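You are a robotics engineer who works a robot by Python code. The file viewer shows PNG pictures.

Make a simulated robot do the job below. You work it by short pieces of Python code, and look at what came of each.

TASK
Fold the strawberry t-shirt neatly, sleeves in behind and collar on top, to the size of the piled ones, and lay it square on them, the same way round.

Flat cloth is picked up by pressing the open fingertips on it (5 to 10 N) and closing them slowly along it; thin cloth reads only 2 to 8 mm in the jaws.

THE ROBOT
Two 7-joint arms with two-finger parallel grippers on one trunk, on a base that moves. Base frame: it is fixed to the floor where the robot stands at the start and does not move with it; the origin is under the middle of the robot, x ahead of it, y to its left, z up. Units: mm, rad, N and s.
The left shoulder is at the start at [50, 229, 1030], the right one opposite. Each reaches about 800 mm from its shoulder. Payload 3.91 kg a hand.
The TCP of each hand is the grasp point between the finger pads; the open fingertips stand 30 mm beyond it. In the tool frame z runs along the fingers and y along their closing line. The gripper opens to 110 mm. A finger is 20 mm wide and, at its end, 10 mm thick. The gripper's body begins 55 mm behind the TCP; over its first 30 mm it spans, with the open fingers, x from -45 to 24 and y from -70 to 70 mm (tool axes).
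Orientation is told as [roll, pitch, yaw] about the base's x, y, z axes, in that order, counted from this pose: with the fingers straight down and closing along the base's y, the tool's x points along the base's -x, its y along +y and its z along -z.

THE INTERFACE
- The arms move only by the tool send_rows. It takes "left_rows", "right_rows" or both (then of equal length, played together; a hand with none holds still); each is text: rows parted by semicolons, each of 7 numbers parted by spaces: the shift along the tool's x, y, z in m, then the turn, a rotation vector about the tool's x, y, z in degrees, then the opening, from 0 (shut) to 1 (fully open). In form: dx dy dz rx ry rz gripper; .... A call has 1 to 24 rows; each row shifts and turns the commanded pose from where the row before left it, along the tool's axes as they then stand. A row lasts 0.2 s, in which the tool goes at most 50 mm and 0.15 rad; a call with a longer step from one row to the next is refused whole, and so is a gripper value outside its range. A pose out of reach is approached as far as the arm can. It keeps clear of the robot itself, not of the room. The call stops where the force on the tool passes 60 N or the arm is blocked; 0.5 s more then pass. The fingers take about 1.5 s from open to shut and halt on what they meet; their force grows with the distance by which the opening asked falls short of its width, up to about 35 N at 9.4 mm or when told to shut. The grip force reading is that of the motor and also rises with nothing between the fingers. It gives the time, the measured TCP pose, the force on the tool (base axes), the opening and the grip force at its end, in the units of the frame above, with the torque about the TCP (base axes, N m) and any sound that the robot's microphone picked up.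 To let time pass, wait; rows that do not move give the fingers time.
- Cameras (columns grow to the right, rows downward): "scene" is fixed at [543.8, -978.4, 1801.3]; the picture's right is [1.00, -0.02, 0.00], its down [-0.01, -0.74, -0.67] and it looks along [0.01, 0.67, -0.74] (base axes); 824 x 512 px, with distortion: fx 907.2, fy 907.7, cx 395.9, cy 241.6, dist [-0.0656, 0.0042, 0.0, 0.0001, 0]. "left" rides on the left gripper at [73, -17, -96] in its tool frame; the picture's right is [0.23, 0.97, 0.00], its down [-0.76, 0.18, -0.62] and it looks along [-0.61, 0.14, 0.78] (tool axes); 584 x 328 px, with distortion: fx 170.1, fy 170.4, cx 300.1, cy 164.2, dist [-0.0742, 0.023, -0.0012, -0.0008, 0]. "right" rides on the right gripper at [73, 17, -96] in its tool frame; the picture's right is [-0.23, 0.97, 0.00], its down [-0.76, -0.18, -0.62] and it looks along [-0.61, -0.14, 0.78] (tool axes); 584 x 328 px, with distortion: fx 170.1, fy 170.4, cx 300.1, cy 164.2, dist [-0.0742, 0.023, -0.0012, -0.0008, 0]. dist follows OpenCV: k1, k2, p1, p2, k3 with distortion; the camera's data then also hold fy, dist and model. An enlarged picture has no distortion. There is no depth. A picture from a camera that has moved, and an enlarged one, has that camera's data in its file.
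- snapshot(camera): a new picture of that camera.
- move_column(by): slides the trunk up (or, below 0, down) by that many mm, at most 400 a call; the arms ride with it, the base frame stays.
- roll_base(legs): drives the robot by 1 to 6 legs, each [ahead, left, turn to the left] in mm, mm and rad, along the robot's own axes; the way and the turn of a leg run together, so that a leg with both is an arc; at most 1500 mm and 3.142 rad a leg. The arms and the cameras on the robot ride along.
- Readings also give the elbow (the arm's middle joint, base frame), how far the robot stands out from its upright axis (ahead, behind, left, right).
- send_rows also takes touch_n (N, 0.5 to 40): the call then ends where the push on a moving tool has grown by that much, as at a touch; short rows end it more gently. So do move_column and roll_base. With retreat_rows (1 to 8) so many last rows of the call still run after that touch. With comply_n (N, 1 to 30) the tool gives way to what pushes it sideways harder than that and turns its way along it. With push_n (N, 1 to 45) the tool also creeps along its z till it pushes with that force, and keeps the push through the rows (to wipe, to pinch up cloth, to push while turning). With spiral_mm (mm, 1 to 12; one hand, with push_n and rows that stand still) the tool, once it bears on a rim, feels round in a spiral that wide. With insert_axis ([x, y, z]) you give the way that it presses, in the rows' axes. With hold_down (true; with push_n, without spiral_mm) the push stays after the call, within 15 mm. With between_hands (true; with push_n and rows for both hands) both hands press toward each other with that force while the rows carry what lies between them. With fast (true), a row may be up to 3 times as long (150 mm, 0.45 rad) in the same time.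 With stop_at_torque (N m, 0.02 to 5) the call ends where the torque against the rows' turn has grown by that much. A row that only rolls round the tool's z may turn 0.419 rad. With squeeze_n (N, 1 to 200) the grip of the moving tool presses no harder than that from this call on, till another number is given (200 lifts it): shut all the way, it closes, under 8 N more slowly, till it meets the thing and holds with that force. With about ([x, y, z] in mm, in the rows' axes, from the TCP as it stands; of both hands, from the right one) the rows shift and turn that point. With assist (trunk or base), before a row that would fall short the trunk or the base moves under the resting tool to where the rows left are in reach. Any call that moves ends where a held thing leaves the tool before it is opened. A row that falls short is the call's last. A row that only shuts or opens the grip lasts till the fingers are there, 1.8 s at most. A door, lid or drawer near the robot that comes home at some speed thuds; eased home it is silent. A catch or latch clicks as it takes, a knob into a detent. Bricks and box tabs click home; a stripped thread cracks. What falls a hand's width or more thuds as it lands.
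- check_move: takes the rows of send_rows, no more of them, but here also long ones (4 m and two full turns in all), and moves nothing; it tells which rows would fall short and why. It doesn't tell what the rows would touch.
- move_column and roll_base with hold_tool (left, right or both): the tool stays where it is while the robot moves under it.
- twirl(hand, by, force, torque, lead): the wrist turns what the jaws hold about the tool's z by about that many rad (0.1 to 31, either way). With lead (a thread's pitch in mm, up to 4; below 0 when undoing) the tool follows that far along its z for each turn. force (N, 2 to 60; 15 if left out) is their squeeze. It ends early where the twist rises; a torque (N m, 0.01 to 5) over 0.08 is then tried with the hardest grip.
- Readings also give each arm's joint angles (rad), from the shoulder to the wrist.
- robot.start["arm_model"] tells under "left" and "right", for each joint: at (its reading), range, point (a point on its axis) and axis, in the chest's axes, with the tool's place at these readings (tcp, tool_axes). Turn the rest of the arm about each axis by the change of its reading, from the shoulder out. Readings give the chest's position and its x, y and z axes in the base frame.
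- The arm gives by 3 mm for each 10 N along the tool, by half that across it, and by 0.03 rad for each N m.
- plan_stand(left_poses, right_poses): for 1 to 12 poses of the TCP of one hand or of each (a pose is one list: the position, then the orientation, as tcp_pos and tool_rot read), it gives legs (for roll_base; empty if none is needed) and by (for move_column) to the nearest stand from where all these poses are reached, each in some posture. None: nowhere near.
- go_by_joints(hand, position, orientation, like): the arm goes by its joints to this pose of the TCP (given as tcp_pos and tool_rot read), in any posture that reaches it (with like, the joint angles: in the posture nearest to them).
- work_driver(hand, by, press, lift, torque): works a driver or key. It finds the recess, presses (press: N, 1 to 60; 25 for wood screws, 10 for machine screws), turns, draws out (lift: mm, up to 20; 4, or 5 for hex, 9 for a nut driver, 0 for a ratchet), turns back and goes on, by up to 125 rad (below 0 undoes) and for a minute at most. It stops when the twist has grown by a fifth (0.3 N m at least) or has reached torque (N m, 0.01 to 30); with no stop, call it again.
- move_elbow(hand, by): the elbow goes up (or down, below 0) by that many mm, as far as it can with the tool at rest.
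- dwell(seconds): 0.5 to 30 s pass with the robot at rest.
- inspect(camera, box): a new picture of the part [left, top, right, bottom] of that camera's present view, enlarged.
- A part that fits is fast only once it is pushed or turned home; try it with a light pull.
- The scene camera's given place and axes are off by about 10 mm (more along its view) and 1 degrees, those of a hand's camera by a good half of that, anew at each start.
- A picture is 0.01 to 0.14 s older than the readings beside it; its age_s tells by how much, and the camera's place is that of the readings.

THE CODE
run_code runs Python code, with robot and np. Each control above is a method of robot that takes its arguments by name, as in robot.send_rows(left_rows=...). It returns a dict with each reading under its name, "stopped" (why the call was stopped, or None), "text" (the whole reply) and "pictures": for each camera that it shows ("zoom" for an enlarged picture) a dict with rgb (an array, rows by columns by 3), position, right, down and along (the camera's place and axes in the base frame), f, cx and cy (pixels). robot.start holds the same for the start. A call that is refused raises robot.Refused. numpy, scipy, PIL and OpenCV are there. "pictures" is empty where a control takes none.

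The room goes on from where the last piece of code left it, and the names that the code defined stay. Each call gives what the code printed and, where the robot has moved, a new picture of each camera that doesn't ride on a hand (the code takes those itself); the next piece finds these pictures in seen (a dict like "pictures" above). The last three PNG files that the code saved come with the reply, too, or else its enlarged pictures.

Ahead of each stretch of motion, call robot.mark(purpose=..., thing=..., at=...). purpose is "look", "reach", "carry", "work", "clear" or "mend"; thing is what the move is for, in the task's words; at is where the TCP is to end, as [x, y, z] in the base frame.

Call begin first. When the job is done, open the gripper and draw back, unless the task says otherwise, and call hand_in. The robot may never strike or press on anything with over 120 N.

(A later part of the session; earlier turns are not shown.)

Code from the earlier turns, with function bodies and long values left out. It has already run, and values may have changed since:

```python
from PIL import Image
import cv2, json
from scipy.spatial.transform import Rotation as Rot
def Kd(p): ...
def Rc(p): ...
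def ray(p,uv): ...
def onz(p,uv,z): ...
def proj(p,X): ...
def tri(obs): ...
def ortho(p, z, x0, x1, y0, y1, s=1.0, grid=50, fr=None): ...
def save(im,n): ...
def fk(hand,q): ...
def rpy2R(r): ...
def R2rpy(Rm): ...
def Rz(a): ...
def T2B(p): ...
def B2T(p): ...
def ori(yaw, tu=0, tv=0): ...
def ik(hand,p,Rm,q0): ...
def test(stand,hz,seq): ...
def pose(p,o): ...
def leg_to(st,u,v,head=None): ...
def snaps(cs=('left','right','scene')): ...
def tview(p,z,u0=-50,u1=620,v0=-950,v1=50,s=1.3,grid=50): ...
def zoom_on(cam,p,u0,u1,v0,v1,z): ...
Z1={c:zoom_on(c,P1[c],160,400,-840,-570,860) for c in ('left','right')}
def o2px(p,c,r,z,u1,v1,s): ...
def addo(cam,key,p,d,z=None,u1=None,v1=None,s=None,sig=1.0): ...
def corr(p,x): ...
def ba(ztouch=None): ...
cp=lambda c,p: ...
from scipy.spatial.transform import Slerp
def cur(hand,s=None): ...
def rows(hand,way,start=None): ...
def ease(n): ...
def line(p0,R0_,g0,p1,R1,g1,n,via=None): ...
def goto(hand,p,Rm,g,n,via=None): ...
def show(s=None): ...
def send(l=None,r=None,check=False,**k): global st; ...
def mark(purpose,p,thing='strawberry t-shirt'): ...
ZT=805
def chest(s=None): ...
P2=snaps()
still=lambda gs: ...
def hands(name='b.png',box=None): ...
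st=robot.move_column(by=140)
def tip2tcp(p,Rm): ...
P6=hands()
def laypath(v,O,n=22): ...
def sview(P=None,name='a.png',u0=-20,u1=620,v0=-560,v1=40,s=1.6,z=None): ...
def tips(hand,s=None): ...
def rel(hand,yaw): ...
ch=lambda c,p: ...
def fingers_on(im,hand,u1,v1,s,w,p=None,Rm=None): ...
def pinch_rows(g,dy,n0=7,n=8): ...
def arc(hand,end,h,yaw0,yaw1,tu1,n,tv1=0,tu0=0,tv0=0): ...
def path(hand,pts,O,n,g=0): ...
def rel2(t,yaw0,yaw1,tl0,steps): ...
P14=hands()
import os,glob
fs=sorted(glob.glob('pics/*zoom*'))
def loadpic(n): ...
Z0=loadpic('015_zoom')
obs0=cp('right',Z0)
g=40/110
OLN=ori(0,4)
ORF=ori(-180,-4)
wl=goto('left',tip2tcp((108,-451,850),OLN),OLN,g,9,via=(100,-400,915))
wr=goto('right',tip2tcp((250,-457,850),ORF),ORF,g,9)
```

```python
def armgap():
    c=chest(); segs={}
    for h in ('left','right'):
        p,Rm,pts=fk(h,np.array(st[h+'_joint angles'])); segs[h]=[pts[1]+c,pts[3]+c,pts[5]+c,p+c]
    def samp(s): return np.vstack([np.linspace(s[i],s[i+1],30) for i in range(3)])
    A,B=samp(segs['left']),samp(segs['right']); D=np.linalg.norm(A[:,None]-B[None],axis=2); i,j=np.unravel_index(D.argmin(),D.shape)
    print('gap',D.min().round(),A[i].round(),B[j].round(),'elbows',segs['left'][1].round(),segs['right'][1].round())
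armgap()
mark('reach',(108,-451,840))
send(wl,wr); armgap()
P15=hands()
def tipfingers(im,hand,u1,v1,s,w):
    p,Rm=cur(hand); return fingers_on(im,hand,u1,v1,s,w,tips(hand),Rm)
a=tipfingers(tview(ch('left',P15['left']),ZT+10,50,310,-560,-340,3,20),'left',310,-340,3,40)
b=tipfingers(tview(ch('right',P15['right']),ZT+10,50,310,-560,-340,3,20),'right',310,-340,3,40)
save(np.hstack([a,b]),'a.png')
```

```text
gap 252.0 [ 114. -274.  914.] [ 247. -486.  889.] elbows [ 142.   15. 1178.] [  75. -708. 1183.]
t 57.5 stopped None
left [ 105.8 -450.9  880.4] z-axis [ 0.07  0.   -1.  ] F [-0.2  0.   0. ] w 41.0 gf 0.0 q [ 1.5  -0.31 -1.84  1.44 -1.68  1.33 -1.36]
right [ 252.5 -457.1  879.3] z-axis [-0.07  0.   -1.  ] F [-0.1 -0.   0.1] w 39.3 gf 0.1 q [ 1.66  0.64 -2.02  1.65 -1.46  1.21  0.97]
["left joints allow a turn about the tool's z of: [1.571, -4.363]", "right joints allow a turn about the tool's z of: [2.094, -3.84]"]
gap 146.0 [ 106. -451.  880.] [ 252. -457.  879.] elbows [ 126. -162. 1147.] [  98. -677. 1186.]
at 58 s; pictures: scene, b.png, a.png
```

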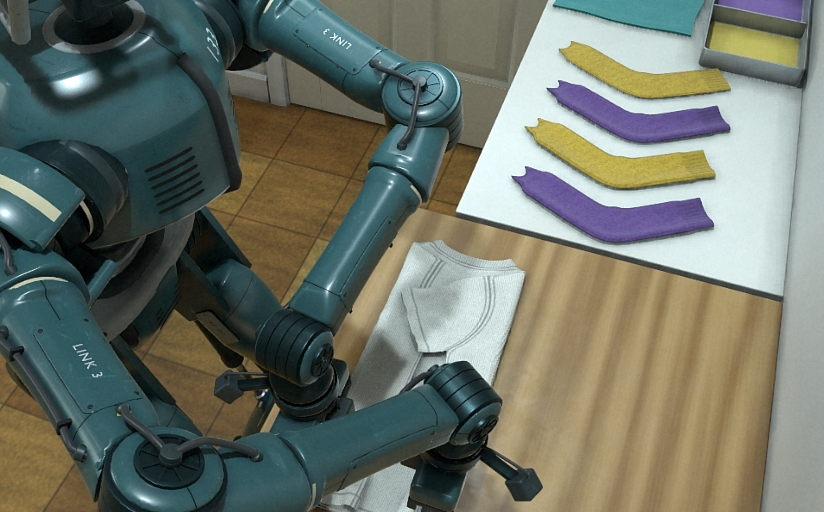

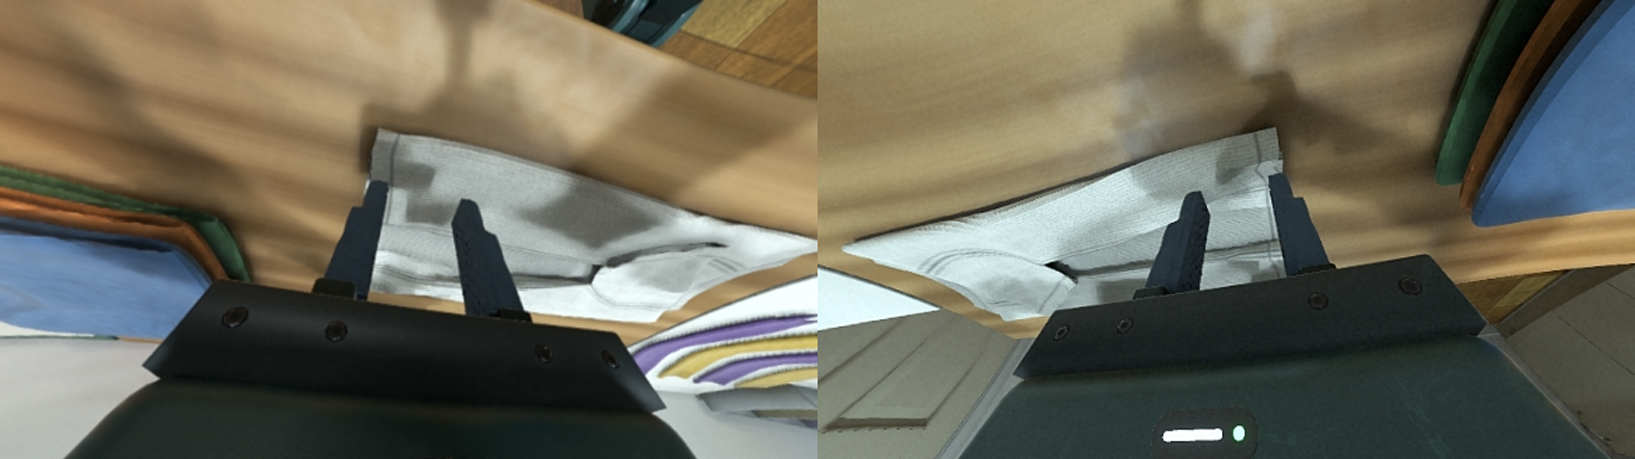

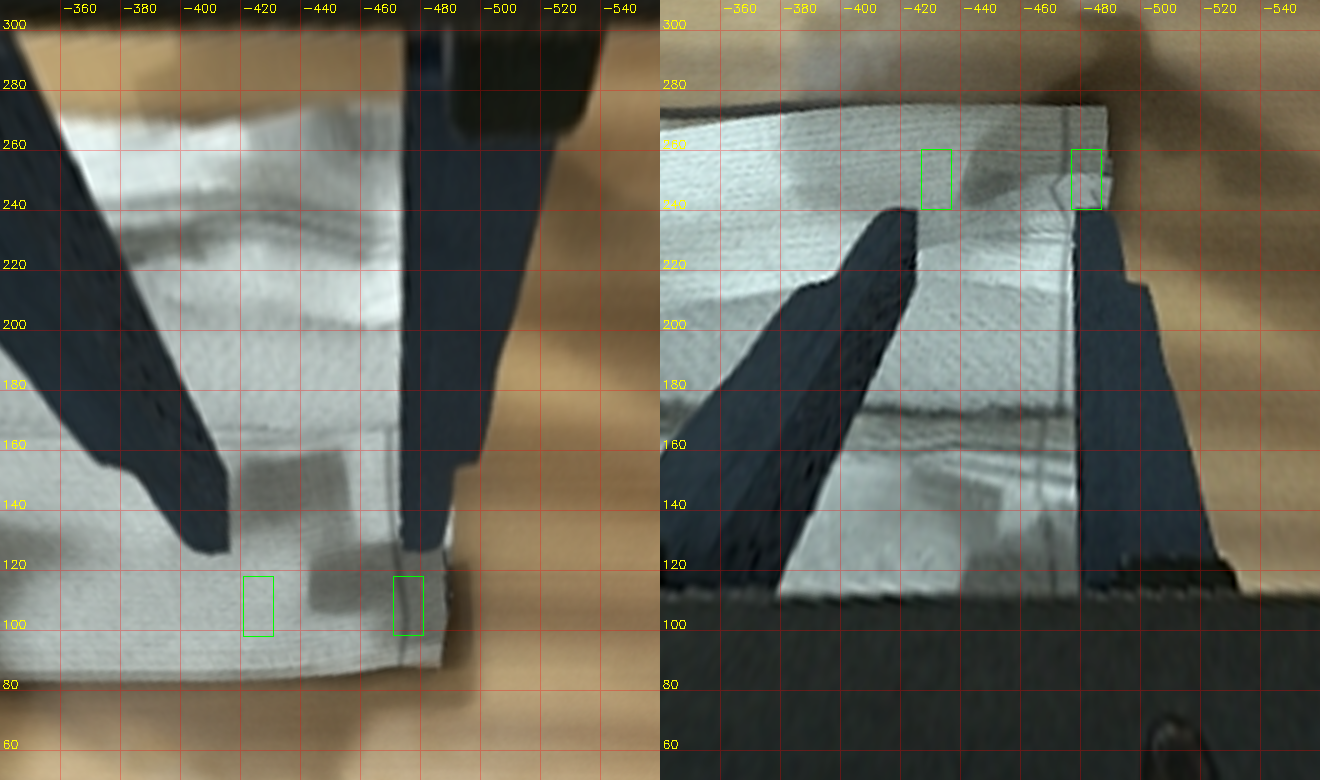

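```python
send(goto('left',tip2tcp((102,-455,820),OLN),OLN,g,3),goto('right',tip2tcp((253,-457,820),ORF),ORF,g,3))
# inner finger is on the +v side: left tool y=+v, right tool y=-v
send(pinch_rows(g,14,n0=9,n=9),pinch_rows(g,-14,n0=9,n=9),push_n=8)
P16=hands(); hands('c.png',[200,80,400,230])
```

```text
t 58.6 stopped None
left [ 100.1 -455.2  849.9] z-axis [ 0.07 -0.   -1.  ] F [-0.4 -0.   0.1] w 41.0 gf 0.1 q [ 1.44 -0.34 -1.9   1.39 -1.72  1.28 -1.37]
right [ 254.7 -456.4  849.8] z-axis [-0.06  0.   -1.  ] F [0.1 0.  0.2] w 39.3 gf 0.1 q [ 1.6   0.61 -2.04  1.61 -1.5   1.15  0.96]
["left joints allow a turn about the tool's z of: [1.571, -4.712]", "right joints allow a turn about the tool's z of: [2.094, -3.84]"]
t 62.7 stopped None
left [ 100.1 -442.2  838. ] z-axis [ 0.07 -0.01 -1.  ] F [ 0.3 -2.1  7.2] w 7.7 gf 9.8 q [ 1.43 -0.3  -1.92  1.43 -1.74  1.25 -1.36]
right [ 254.2 -443.1  835.5] z-axis [-0.06  0.   -1.  ] F [ 0.  -2.3  7.8] w 6.8 gf 5.3 q [ 1.56  0.57 -2.04  1.58 -1.52  1.13  0.99]
["left joints allow a turn about the tool's z of: [1.571, -4.887]", "right joints allow a turn about the tool's z of: [2.094, -3.84]"]
at 63 s; pictures: scene, b.png, c.png
```

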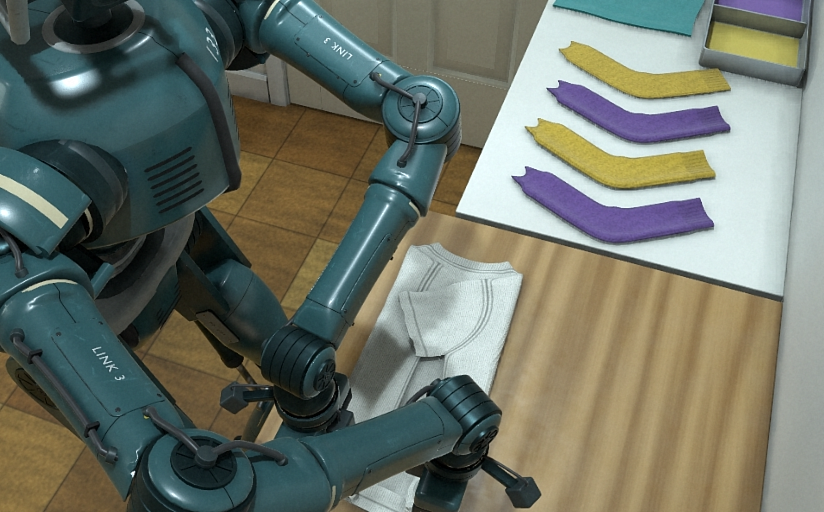

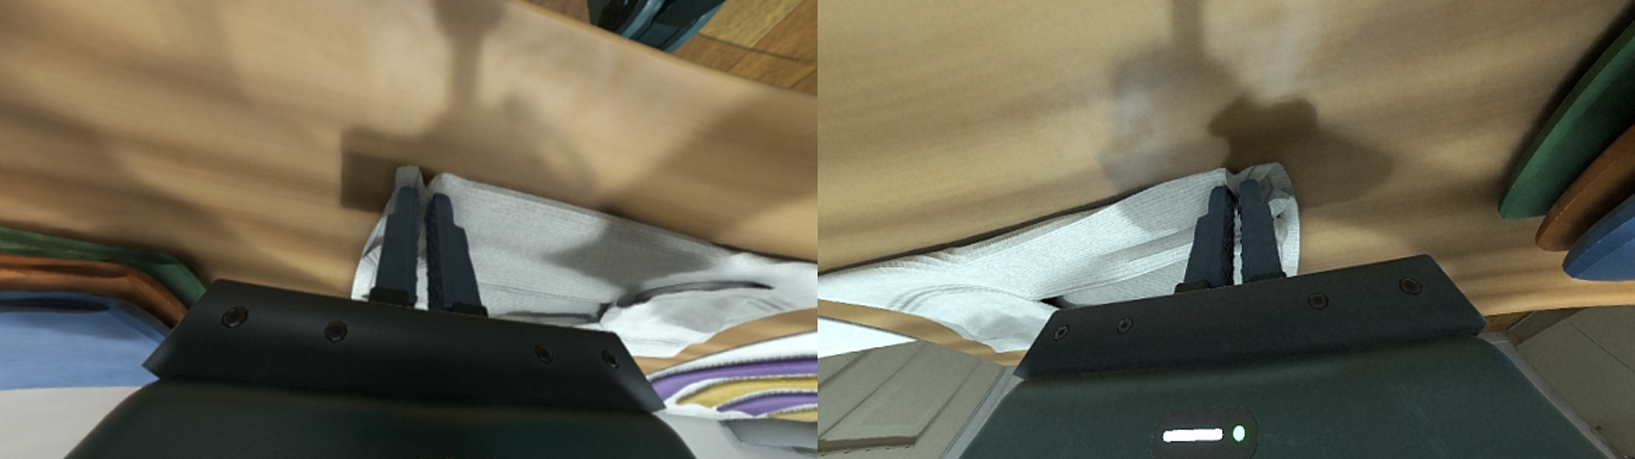

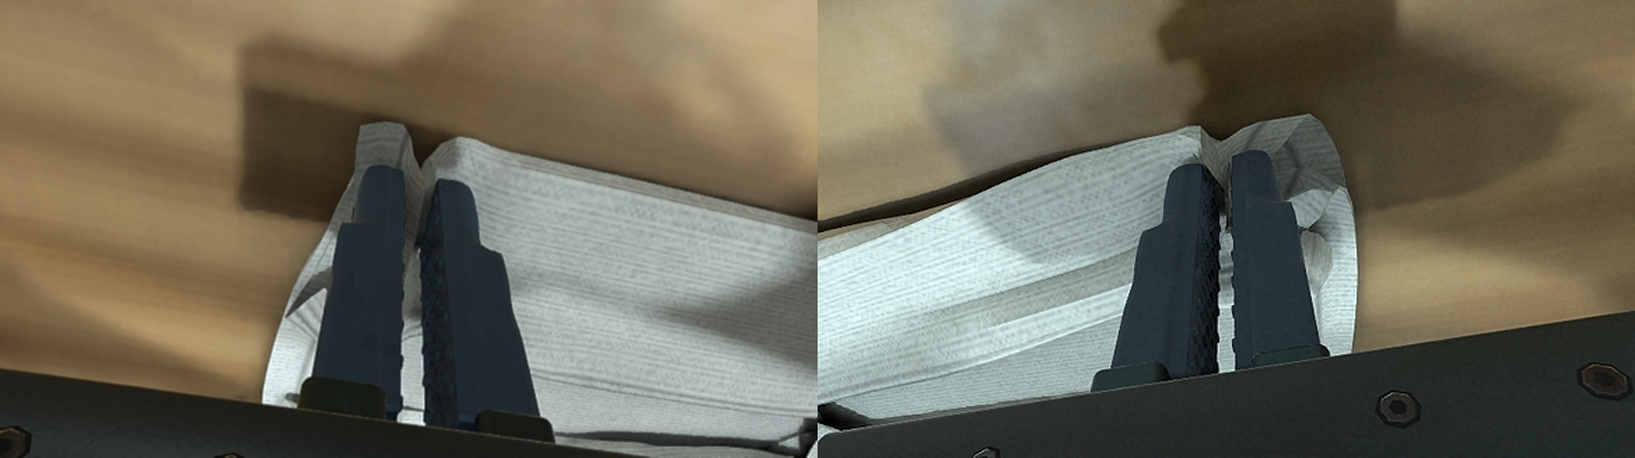

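```python
def arcv(hand,vc,rad,h,a0,a1,u,z0,O1,n,hold=0):
    p0,R0_=cur(hand); t0=tips(hand); sl=Slerp([0,1],Rot.from_matrix([R0_,O1])); w=[(p0,R0_,0)]*hold
    for s in ease(n):
        s=min(s,1.); a=np.radians(a0+(a1-a0)*s); Rm=sl(s).as_matrix()
        w.append((tip2tcp((t0[0]+(u-t0[0])*s,vc-rad*np.cos(a),z0+h*np.sin(a)),Rm),Rm,0))
    return w
wl=arcv('left',-278,164,140,0,64,101,809,ori(0,4,-8),10,2); wr=arcv('right',-278,165,140,0,64,253,809,ori(-180,-4,-8),10,2)
send(wl,wr,check=True)
mark('work',(100,-112,855))
send(wl,wr); armgap()
P17=hands()
```

```text
every row is in reach
t 65.6 stopped None
left [  98.6 -345.8  961.4] z-axis [ 0.07 -0.13 -0.99] F [-0.2 -0.2 -0.2] w 7.4 gf 8.6 q [ 1.66  0.12 -1.72  1.98 -1.65  1.31 -1.26]
right [ 254.8 -344.9  961.5] z-axis [-0.07 -0.14 -0.99] F [ 0.3 -0.6  0.2] w 3.1 gf 34.7 q [ 1.76  0.29 -1.91  1.52 -1.35  1.46  1.17]
["left joints allow a turn about the tool's z of: [1.745, -4.363]", "right joints allow a turn about the tool's z of: [1.92, -4.189]"]
gap 156.0 [  99. -346.  961.] [ 255. -346.  961.] elbows [ 148.  -31. 1196.] [ 136. -579. 1224.]
at 66 s; pictures: scene, b.png
```

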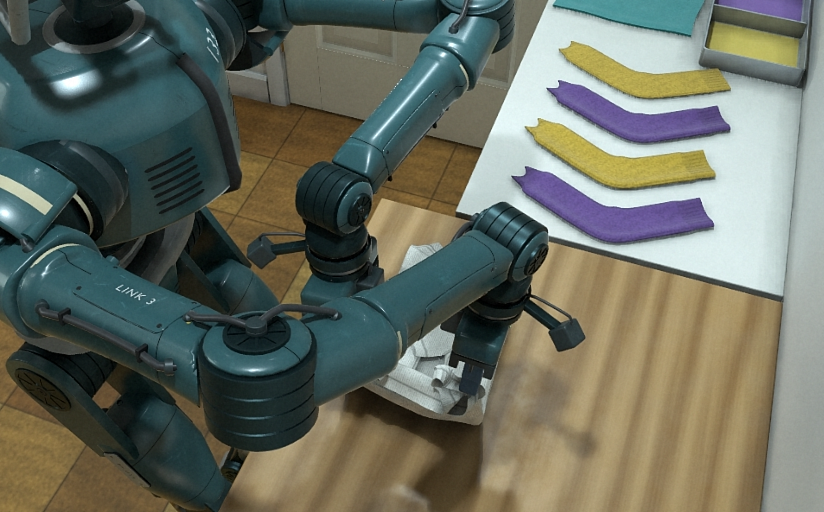

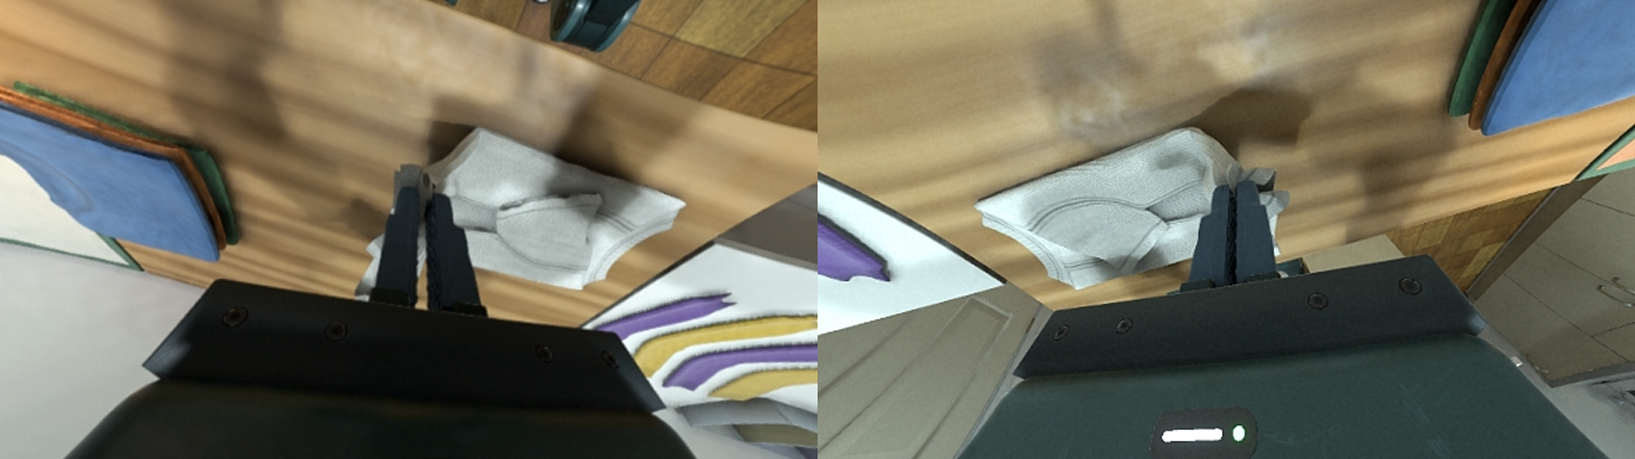

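```python
save(robot.inspect(camera='scene',box=[350,325,520,435])['pictures']['zoom']['rgb'],'a.png')
hands('c.png',[220,70,400,230])
```

```text
at 66 s; pictures: a.png, c.png
```

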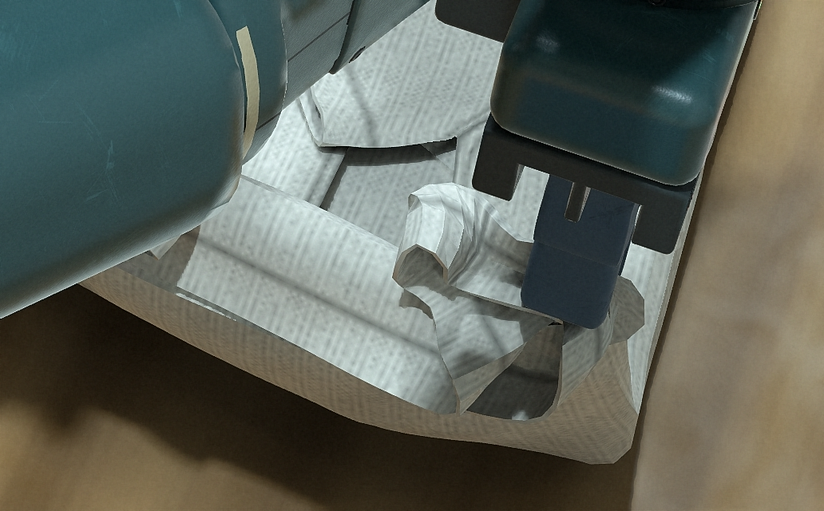

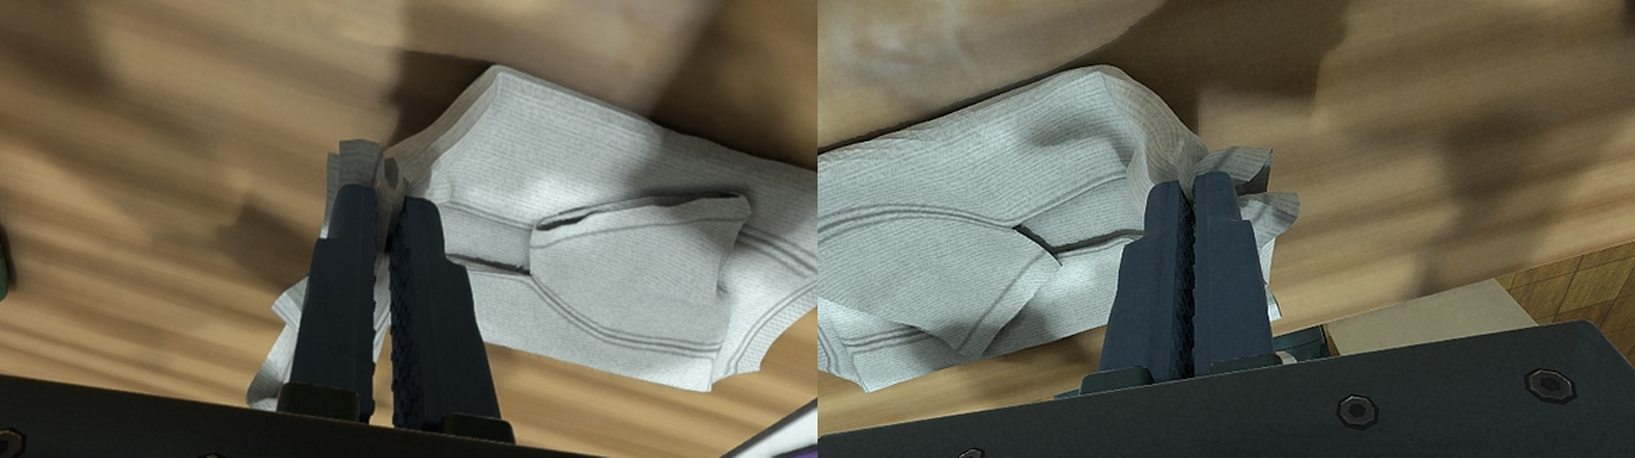

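```python
st=robot.roll_base(legs=[[0,135,0]]); show(); print(chest())
def arc2(hand,u,vend,zend,O1,n):
    t0=tips(hand); R0_=cur(hand)[1]; sl=Slerp([0,1],Rot.from_matrix([R0_,O1])); w=[]
    via=np.array((u,vend-8,t0[2]-25)); end=np.array((u,vend,zend))
    for s in ease(n):
        s=min(s,1.); Rm=sl(s).as_matrix(); w.append((tip2tcp((1-s)**2*t0+2*s*(1-s)*via+s*s*end,Rm),Rm,0))
    return w
wl=arc2('left',100,-122,838,ori(0,4,-22),10); wr=arc2('right',248,-122,838,ori(-180,-4,-22),10)
send(wl,wr,check=True)
```

```text
t 67.6 stopped None
left [  98.3 -210.5  961.6] z-axis [ 0.07 -0.13 -0.99] F [-0.2 -0.1 -0.1] w 7.4 gf 7.8 q [ 1.66  0.13 -1.72  1.99 -1.66  1.3  -1.26]
right [ 254.2 -210.6  961.1] z-axis [-0.07 -0.14 -0.99] F [0.  0.  0.2] w 3.1 gf 34.7 q [ 1.76  0.29 -1.91  1.52 -1.35  1.46  1.17]
[-212.03647438 -144.12419482 1172.3       ]
every row is in reach
at 68 s; pictures: scene
```

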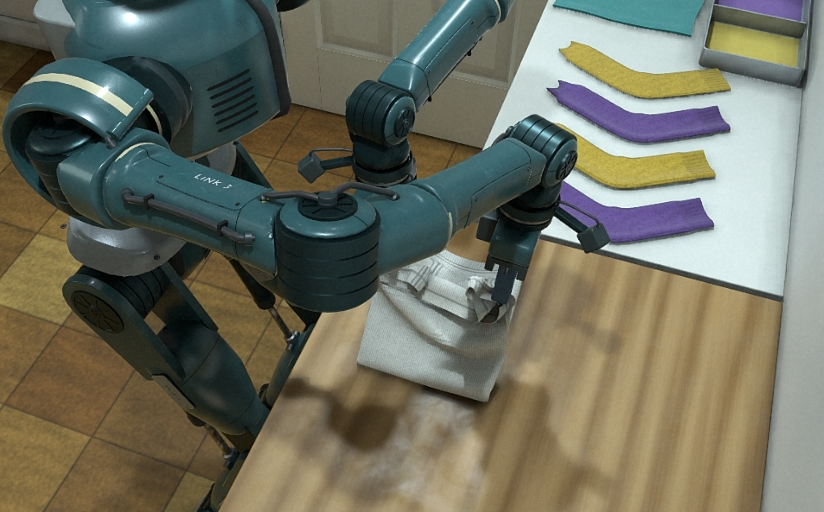

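```python
wl=arc2('left',98,-122,836,ori(0,4,-22),10); wr=arc2('right',249,-122,838,ori(-180,-4,-22),10)
send(wl,wr); armgap()
P18=hands(); sview(P18,u0=0,u1=350,v0=-400,s=2.4,z=815)
save(np.hstack([tview(ch('left',P18['left']),815,40,320,-320,0,2.4,20),tview(ch('right',P18['right']),815,40,320,-320,0,2.4,20)]),'c.png')
```

```text
t 70.9 stopped None
left [  96.7 -110.5  863.5] z-axis [ 0.06 -0.37 -0.92] F [0.  0.2 0.1] w 7.2 gf 7.3 q [ 1.4   0.61 -1.91  2.22 -2.08  0.95 -1.39]
right [ 251.1 -110.9  864.8] z-axis [-0.06 -0.37 -0.93] F [ 0.  -0.1  0.1] w 3.0 gf 35.3 q [ 1.54 -0.21 -2.04  1.   -1.42  1.55  1.2 ]
["left joints allow a turn about the tool's z of: [2.443, -5.411]", "right joints allow a turn about the tool's z of: [1.745, -4.189]"]
gap 155.0 [  96. -111.  864.] [ 251. -112.  865.] elbows [  97.  249. 1122.] [ 137. -289. 1154.]
at 71 s; pictures: scene, b.png, a.png, c.png
```

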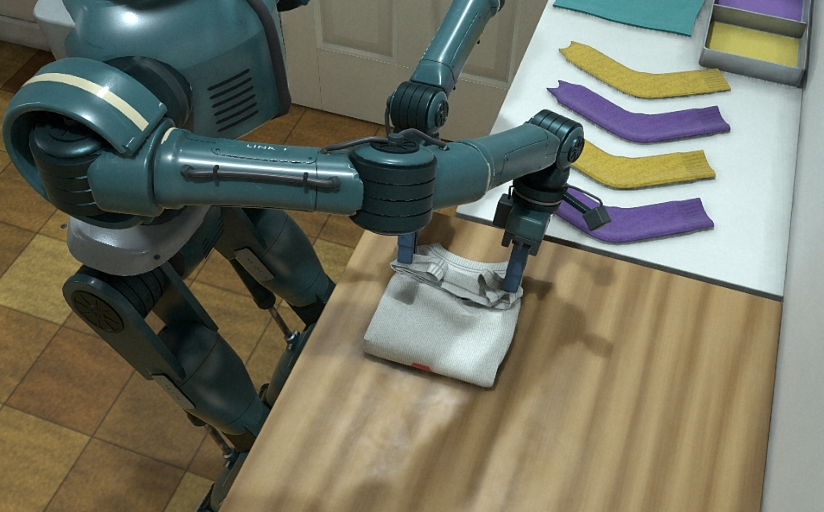

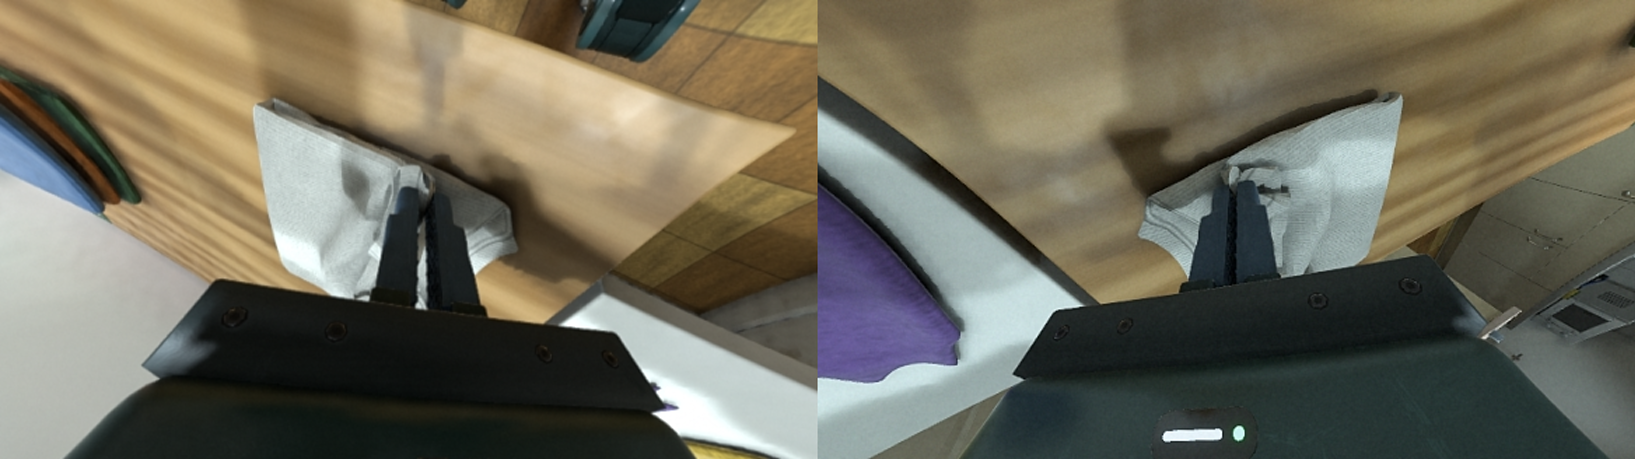

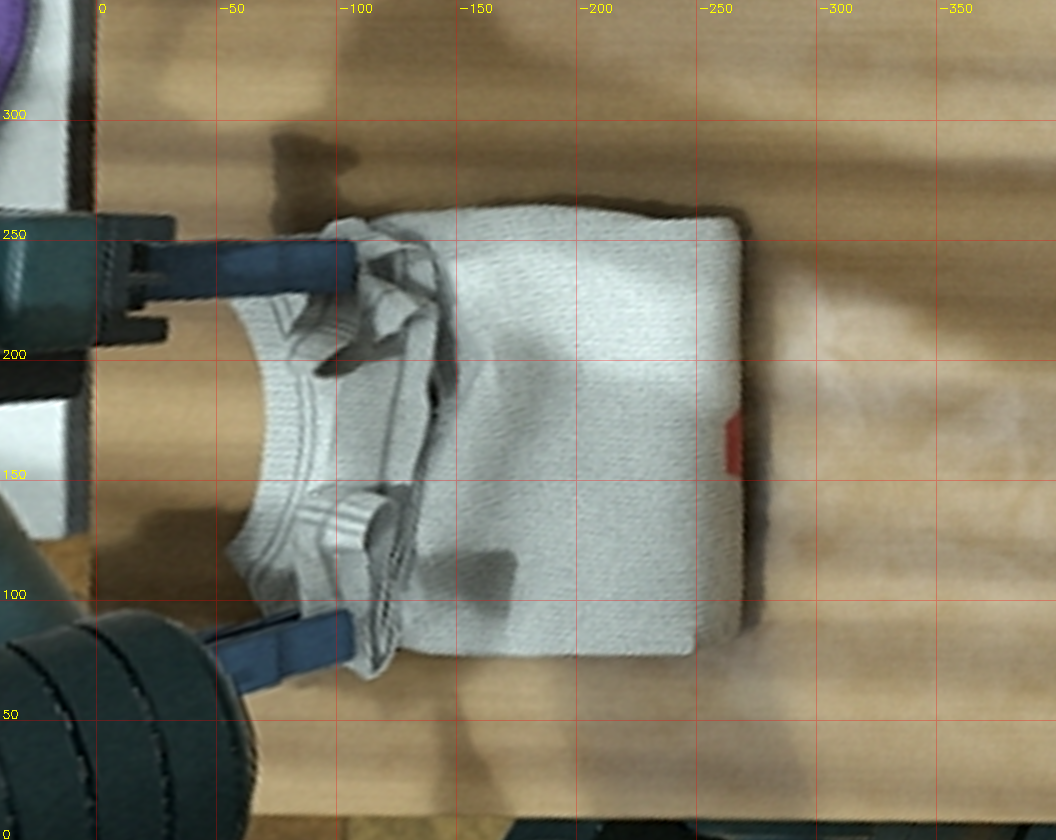

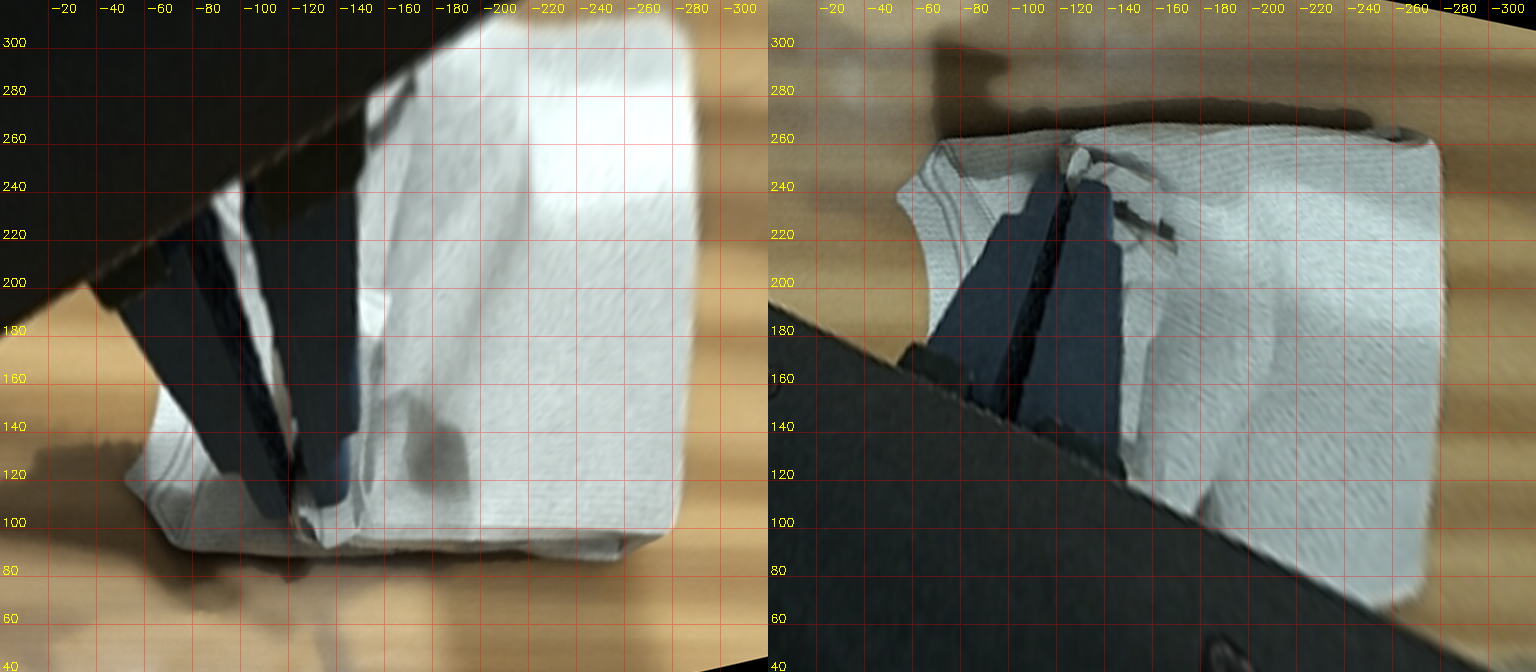

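```python
def rel3(hand,yaw,tu,tv0,steps):
    t=tips(hand); w=[]
    for du,dv,dz,f,gg in steps:
        O=ori(yaw,tu,tv0*(1-f)); w.append((tip2tcp(t+[du,dv,dz],O),O,gg))
    return w
steps=[(0,1,1,0,.14),(0,5,2,0,.22),(0,12,3,0,.27),(0,20,8,.15,.27),(0,22,20,.4,.27),(0,12,34,.7,.27),(0,-8,42,1,.27),(0,-30,44,1,.27)]
wl=rel3('left',0,4,-22,steps); wr=rel3('right',-180,-4,-22,steps)
send(wl,wr,check=True)
mark('clear',wl[-1][0])
send(wl,wr)
P19=hands(); sview(P19,u0=0,u1=350,v0=-400,s=2.4,z=815)
save(robot.inspect(camera='scene',box=[350,230,550,400])['pictures']['zoom']['rgb'],'c.png')
```

```text
every row is in reach
t 75.2 stopped None
left [  95.8 -152.4  909.6] z-axis [ 0.07  0.   -1.  ] F [-0.   0.1  0.1] w 30.0 gf 0.1 q [ 1.59  0.21 -1.84  2.06 -1.75  1.35 -1.26]
right [ 252.1 -152.1  911.3] z-axis [-0.07  0.   -1.  ] F [ 0.2  0.4 -0.2] w 30.2 gf 0.1 q [ 1.63  0.2  -1.88  1.44 -1.4   1.31  1.2 ]
["left joints allow a turn about the tool's z of: [1.745, -4.538]", "right joints allow a turn about the tool's z of: [2.094, -4.189]"]
at 75 s; pictures: scene, b.png, a.png, c.png
```

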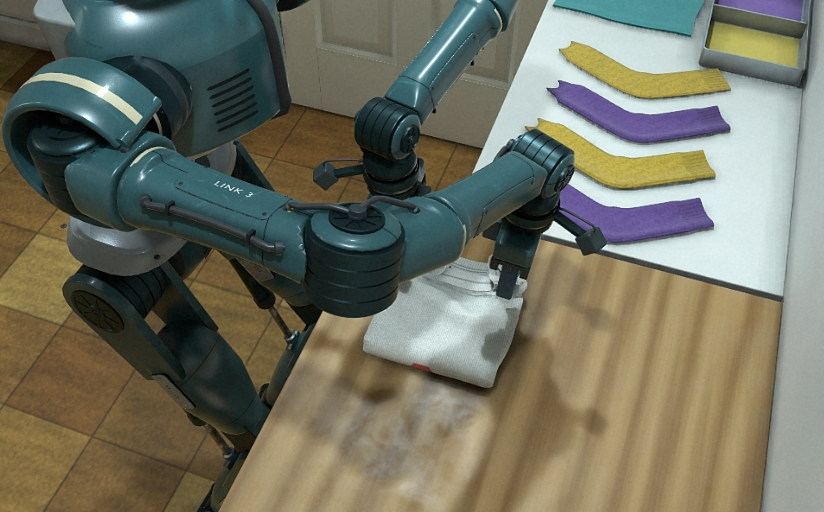

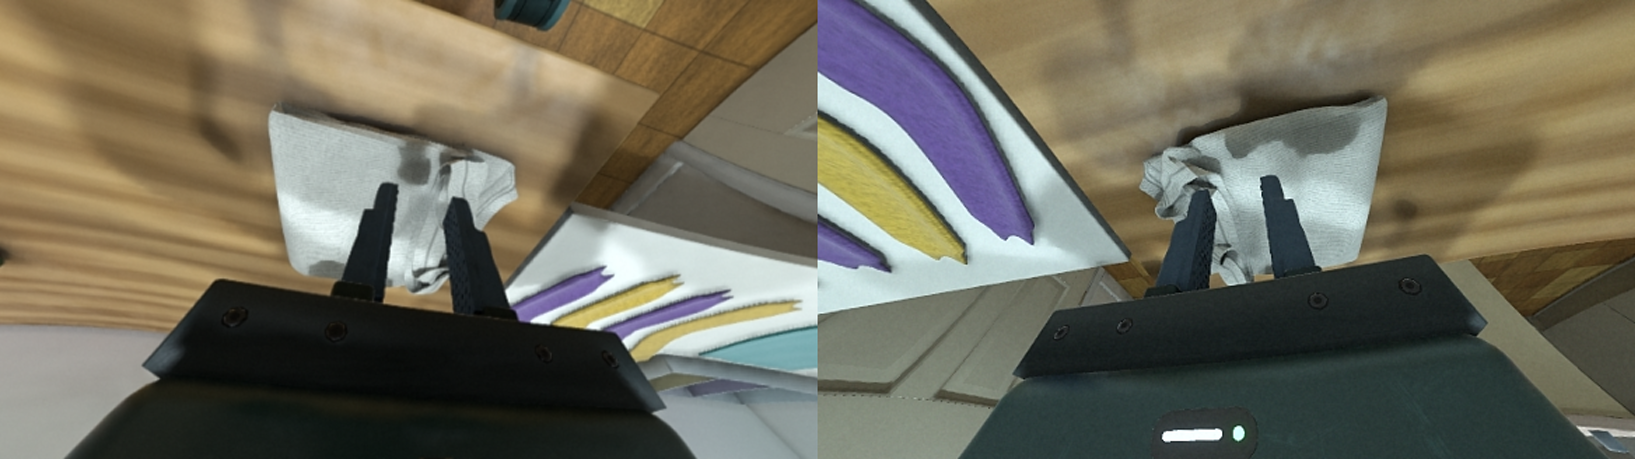

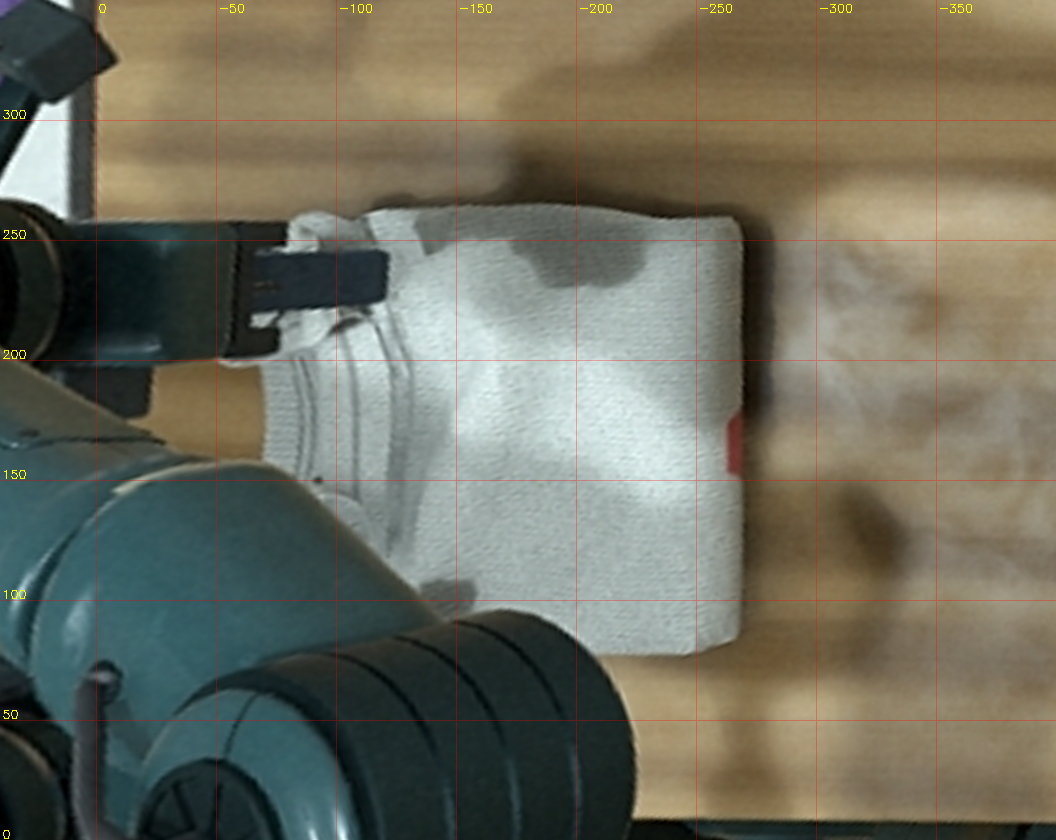

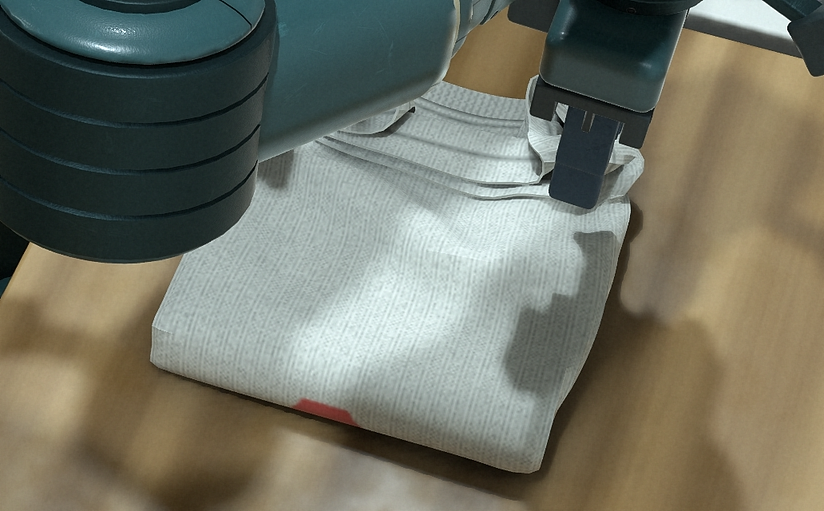

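```python
zl=robot.inspect(camera='left',box=[260,85,390,215])['pictures']['zoom']; zr=robot.inspect(camera='right',box=[210,80,340,210])['pictures']['zoom']
save(cv2.resize(np.hstack([zl['rgb'],zr['rgb']]),None,fx=1.4,fy=1.4,interpolation=cv2.INTER_CUBIC),'b.png')
zs=robot.inspect(camera='scene',box=[400,240,540,327])['pictures']['zoom']; save(zs['rgb'],'c.png')
save(np.hstack([tview(ch('left',zl),835,60,290,-200,-20,4,20),tview(ch('right',zr),835,60,290,-200,-20,4,20)]),'a.png')
```

```text
at 75 s; pictures: b.png, c.png, a.png
```

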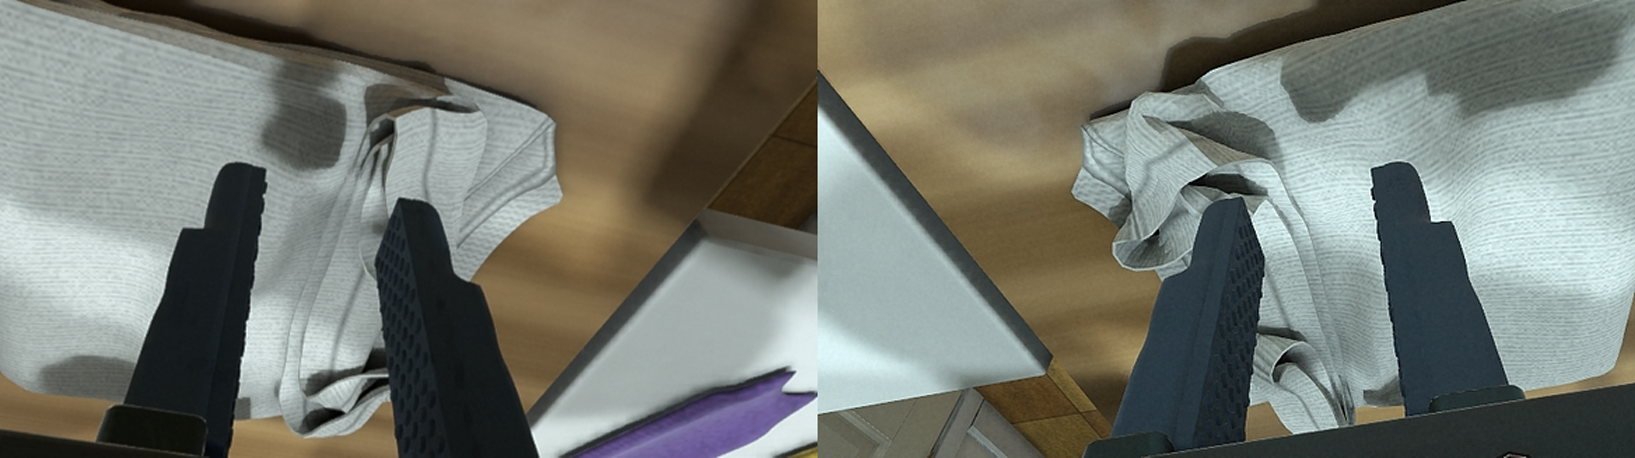

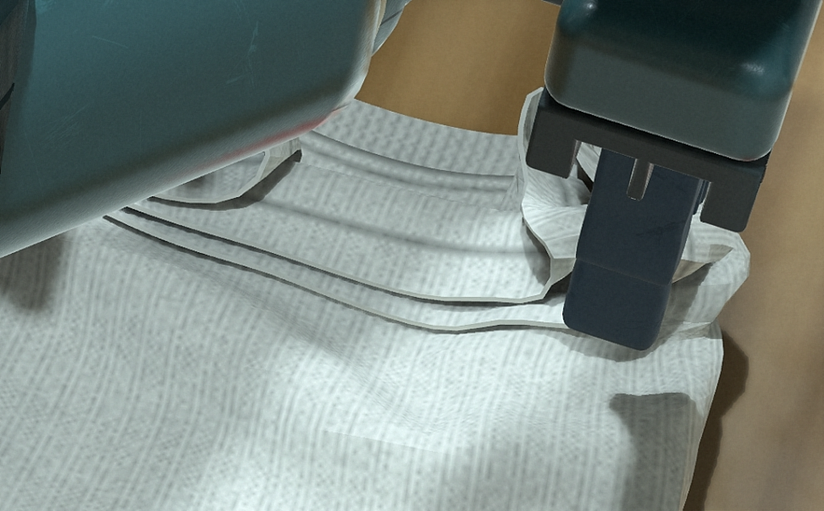

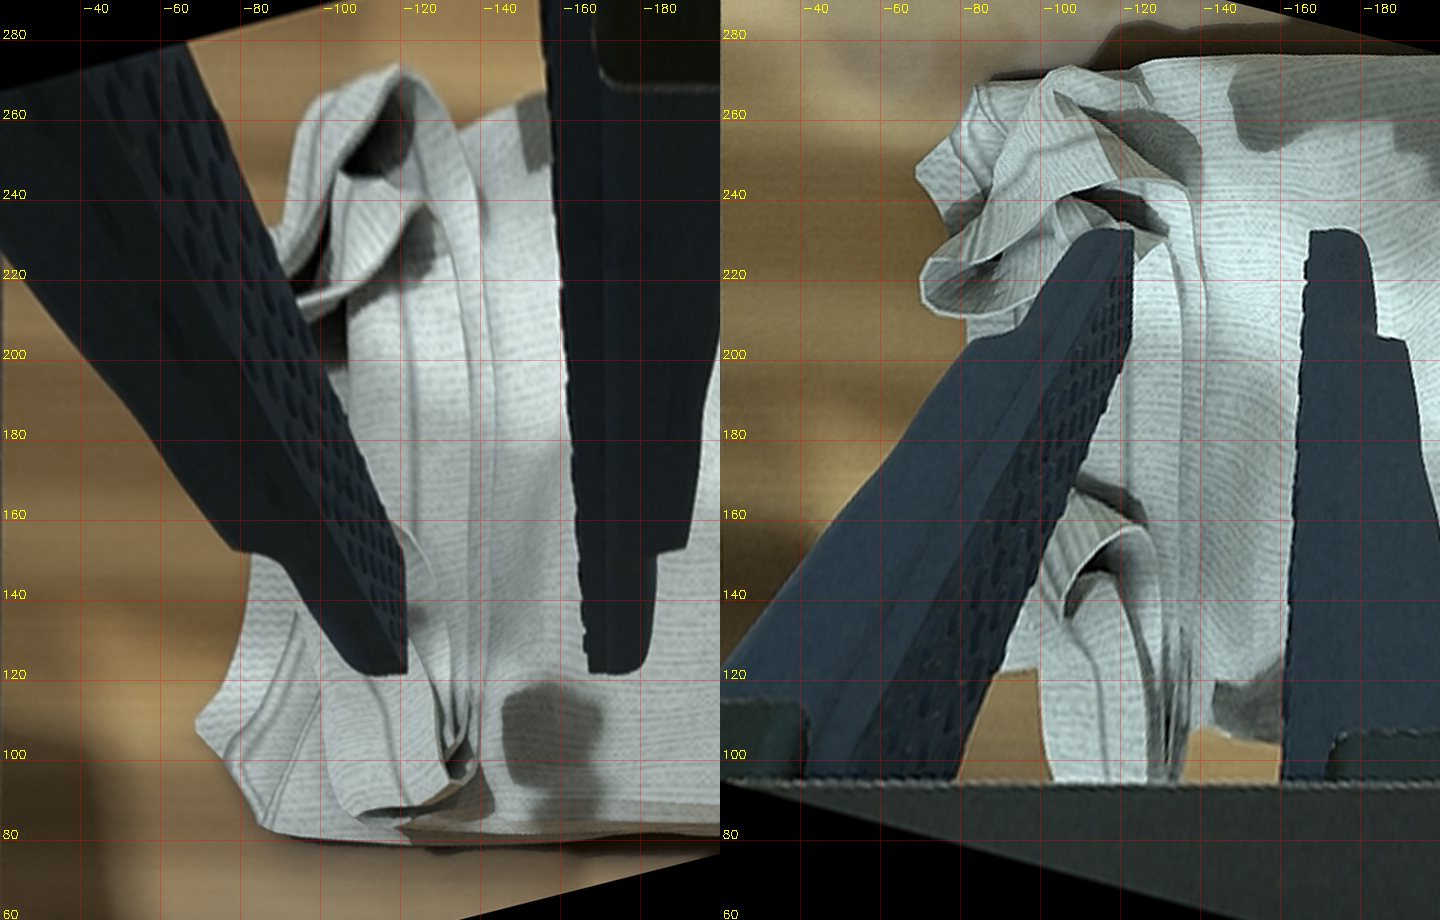

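```python
OLN=ori(0,4); ORF=ori(-180,-4); g=14/110
def brush(hand,u,O,z0,z1):
    w=goto(hand,tip2tcp((u,-170,z0),O),O,g,5,via=tip2tcp((u,-182,860),O))
    w+=[(tip2tcp((u,-170+98*t,z0+(z1-z0)*t),O),O,g) for t in np.linspace(0,1,11)[1:]]
    w+=[(tip2tcp((u,v,z),O),O,gg) for v,z,gg in [(-64,836,g),(-64,856,.2),(-82,880,.28),(-115,893,.35),(-155,897,.42),(-190,897,.45),(-210,895,.45)]]
    return w
wl=brush('left',106,OLN,830,826); wr=brush('right',240,ORF,830,826)
send(wl,wr,check=True)
mark('work',(104,-72,856),'strawberry t-shirt hem')
send(wl,wr); armgap()
P20=hands(); sview(P20,u0=0,u1=350,v0=-400,s=2.4,z=815)
zl=robot.inspect(camera='left',box=[220,70,420,215])['pictures']['zoom']; zr=robot.inspect(camera='right',box=[180,70,380,215])['pictures']['zoom']
save(cv2.resize(np.hstack([zl['rgb'],zr['rgb']]),None,fx=1.4,fy=1.4,interpolation=cv2.INTER_CUBIC),'c.png')
```

```text
every row is in reach
t 80.0 stopped None
left [ 104.3 -209.7  925.2] z-axis [ 0.07 -0.   -1.  ] F [-0.1  0.2  0. ] w 49.5 gf 0.0 q [ 1.61  0.04 -1.8   1.87 -1.67  1.36 -1.3 ]
right [ 241.8 -209.6  925.1] z-axis [-0.08 -0.   -1.  ] F [ 0.3  0.4 -0.3] w 49.8 gf 0.1 q [ 1.67  0.39 -1.88  1.61 -1.42  1.32  1.17]
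["left joints allow a turn about the tool's z of: [1.571, -4.538]", "right joints allow a turn about the tool's z of: [2.094, -4.189]"]
gap 138.0 [ 104. -210.  924.] [ 241. -210.  925.] elbows [ 148.   77. 1182.] [ 131. -471. 1196.]
at 80 s; pictures: scene, b.png, a.png, c.png
```

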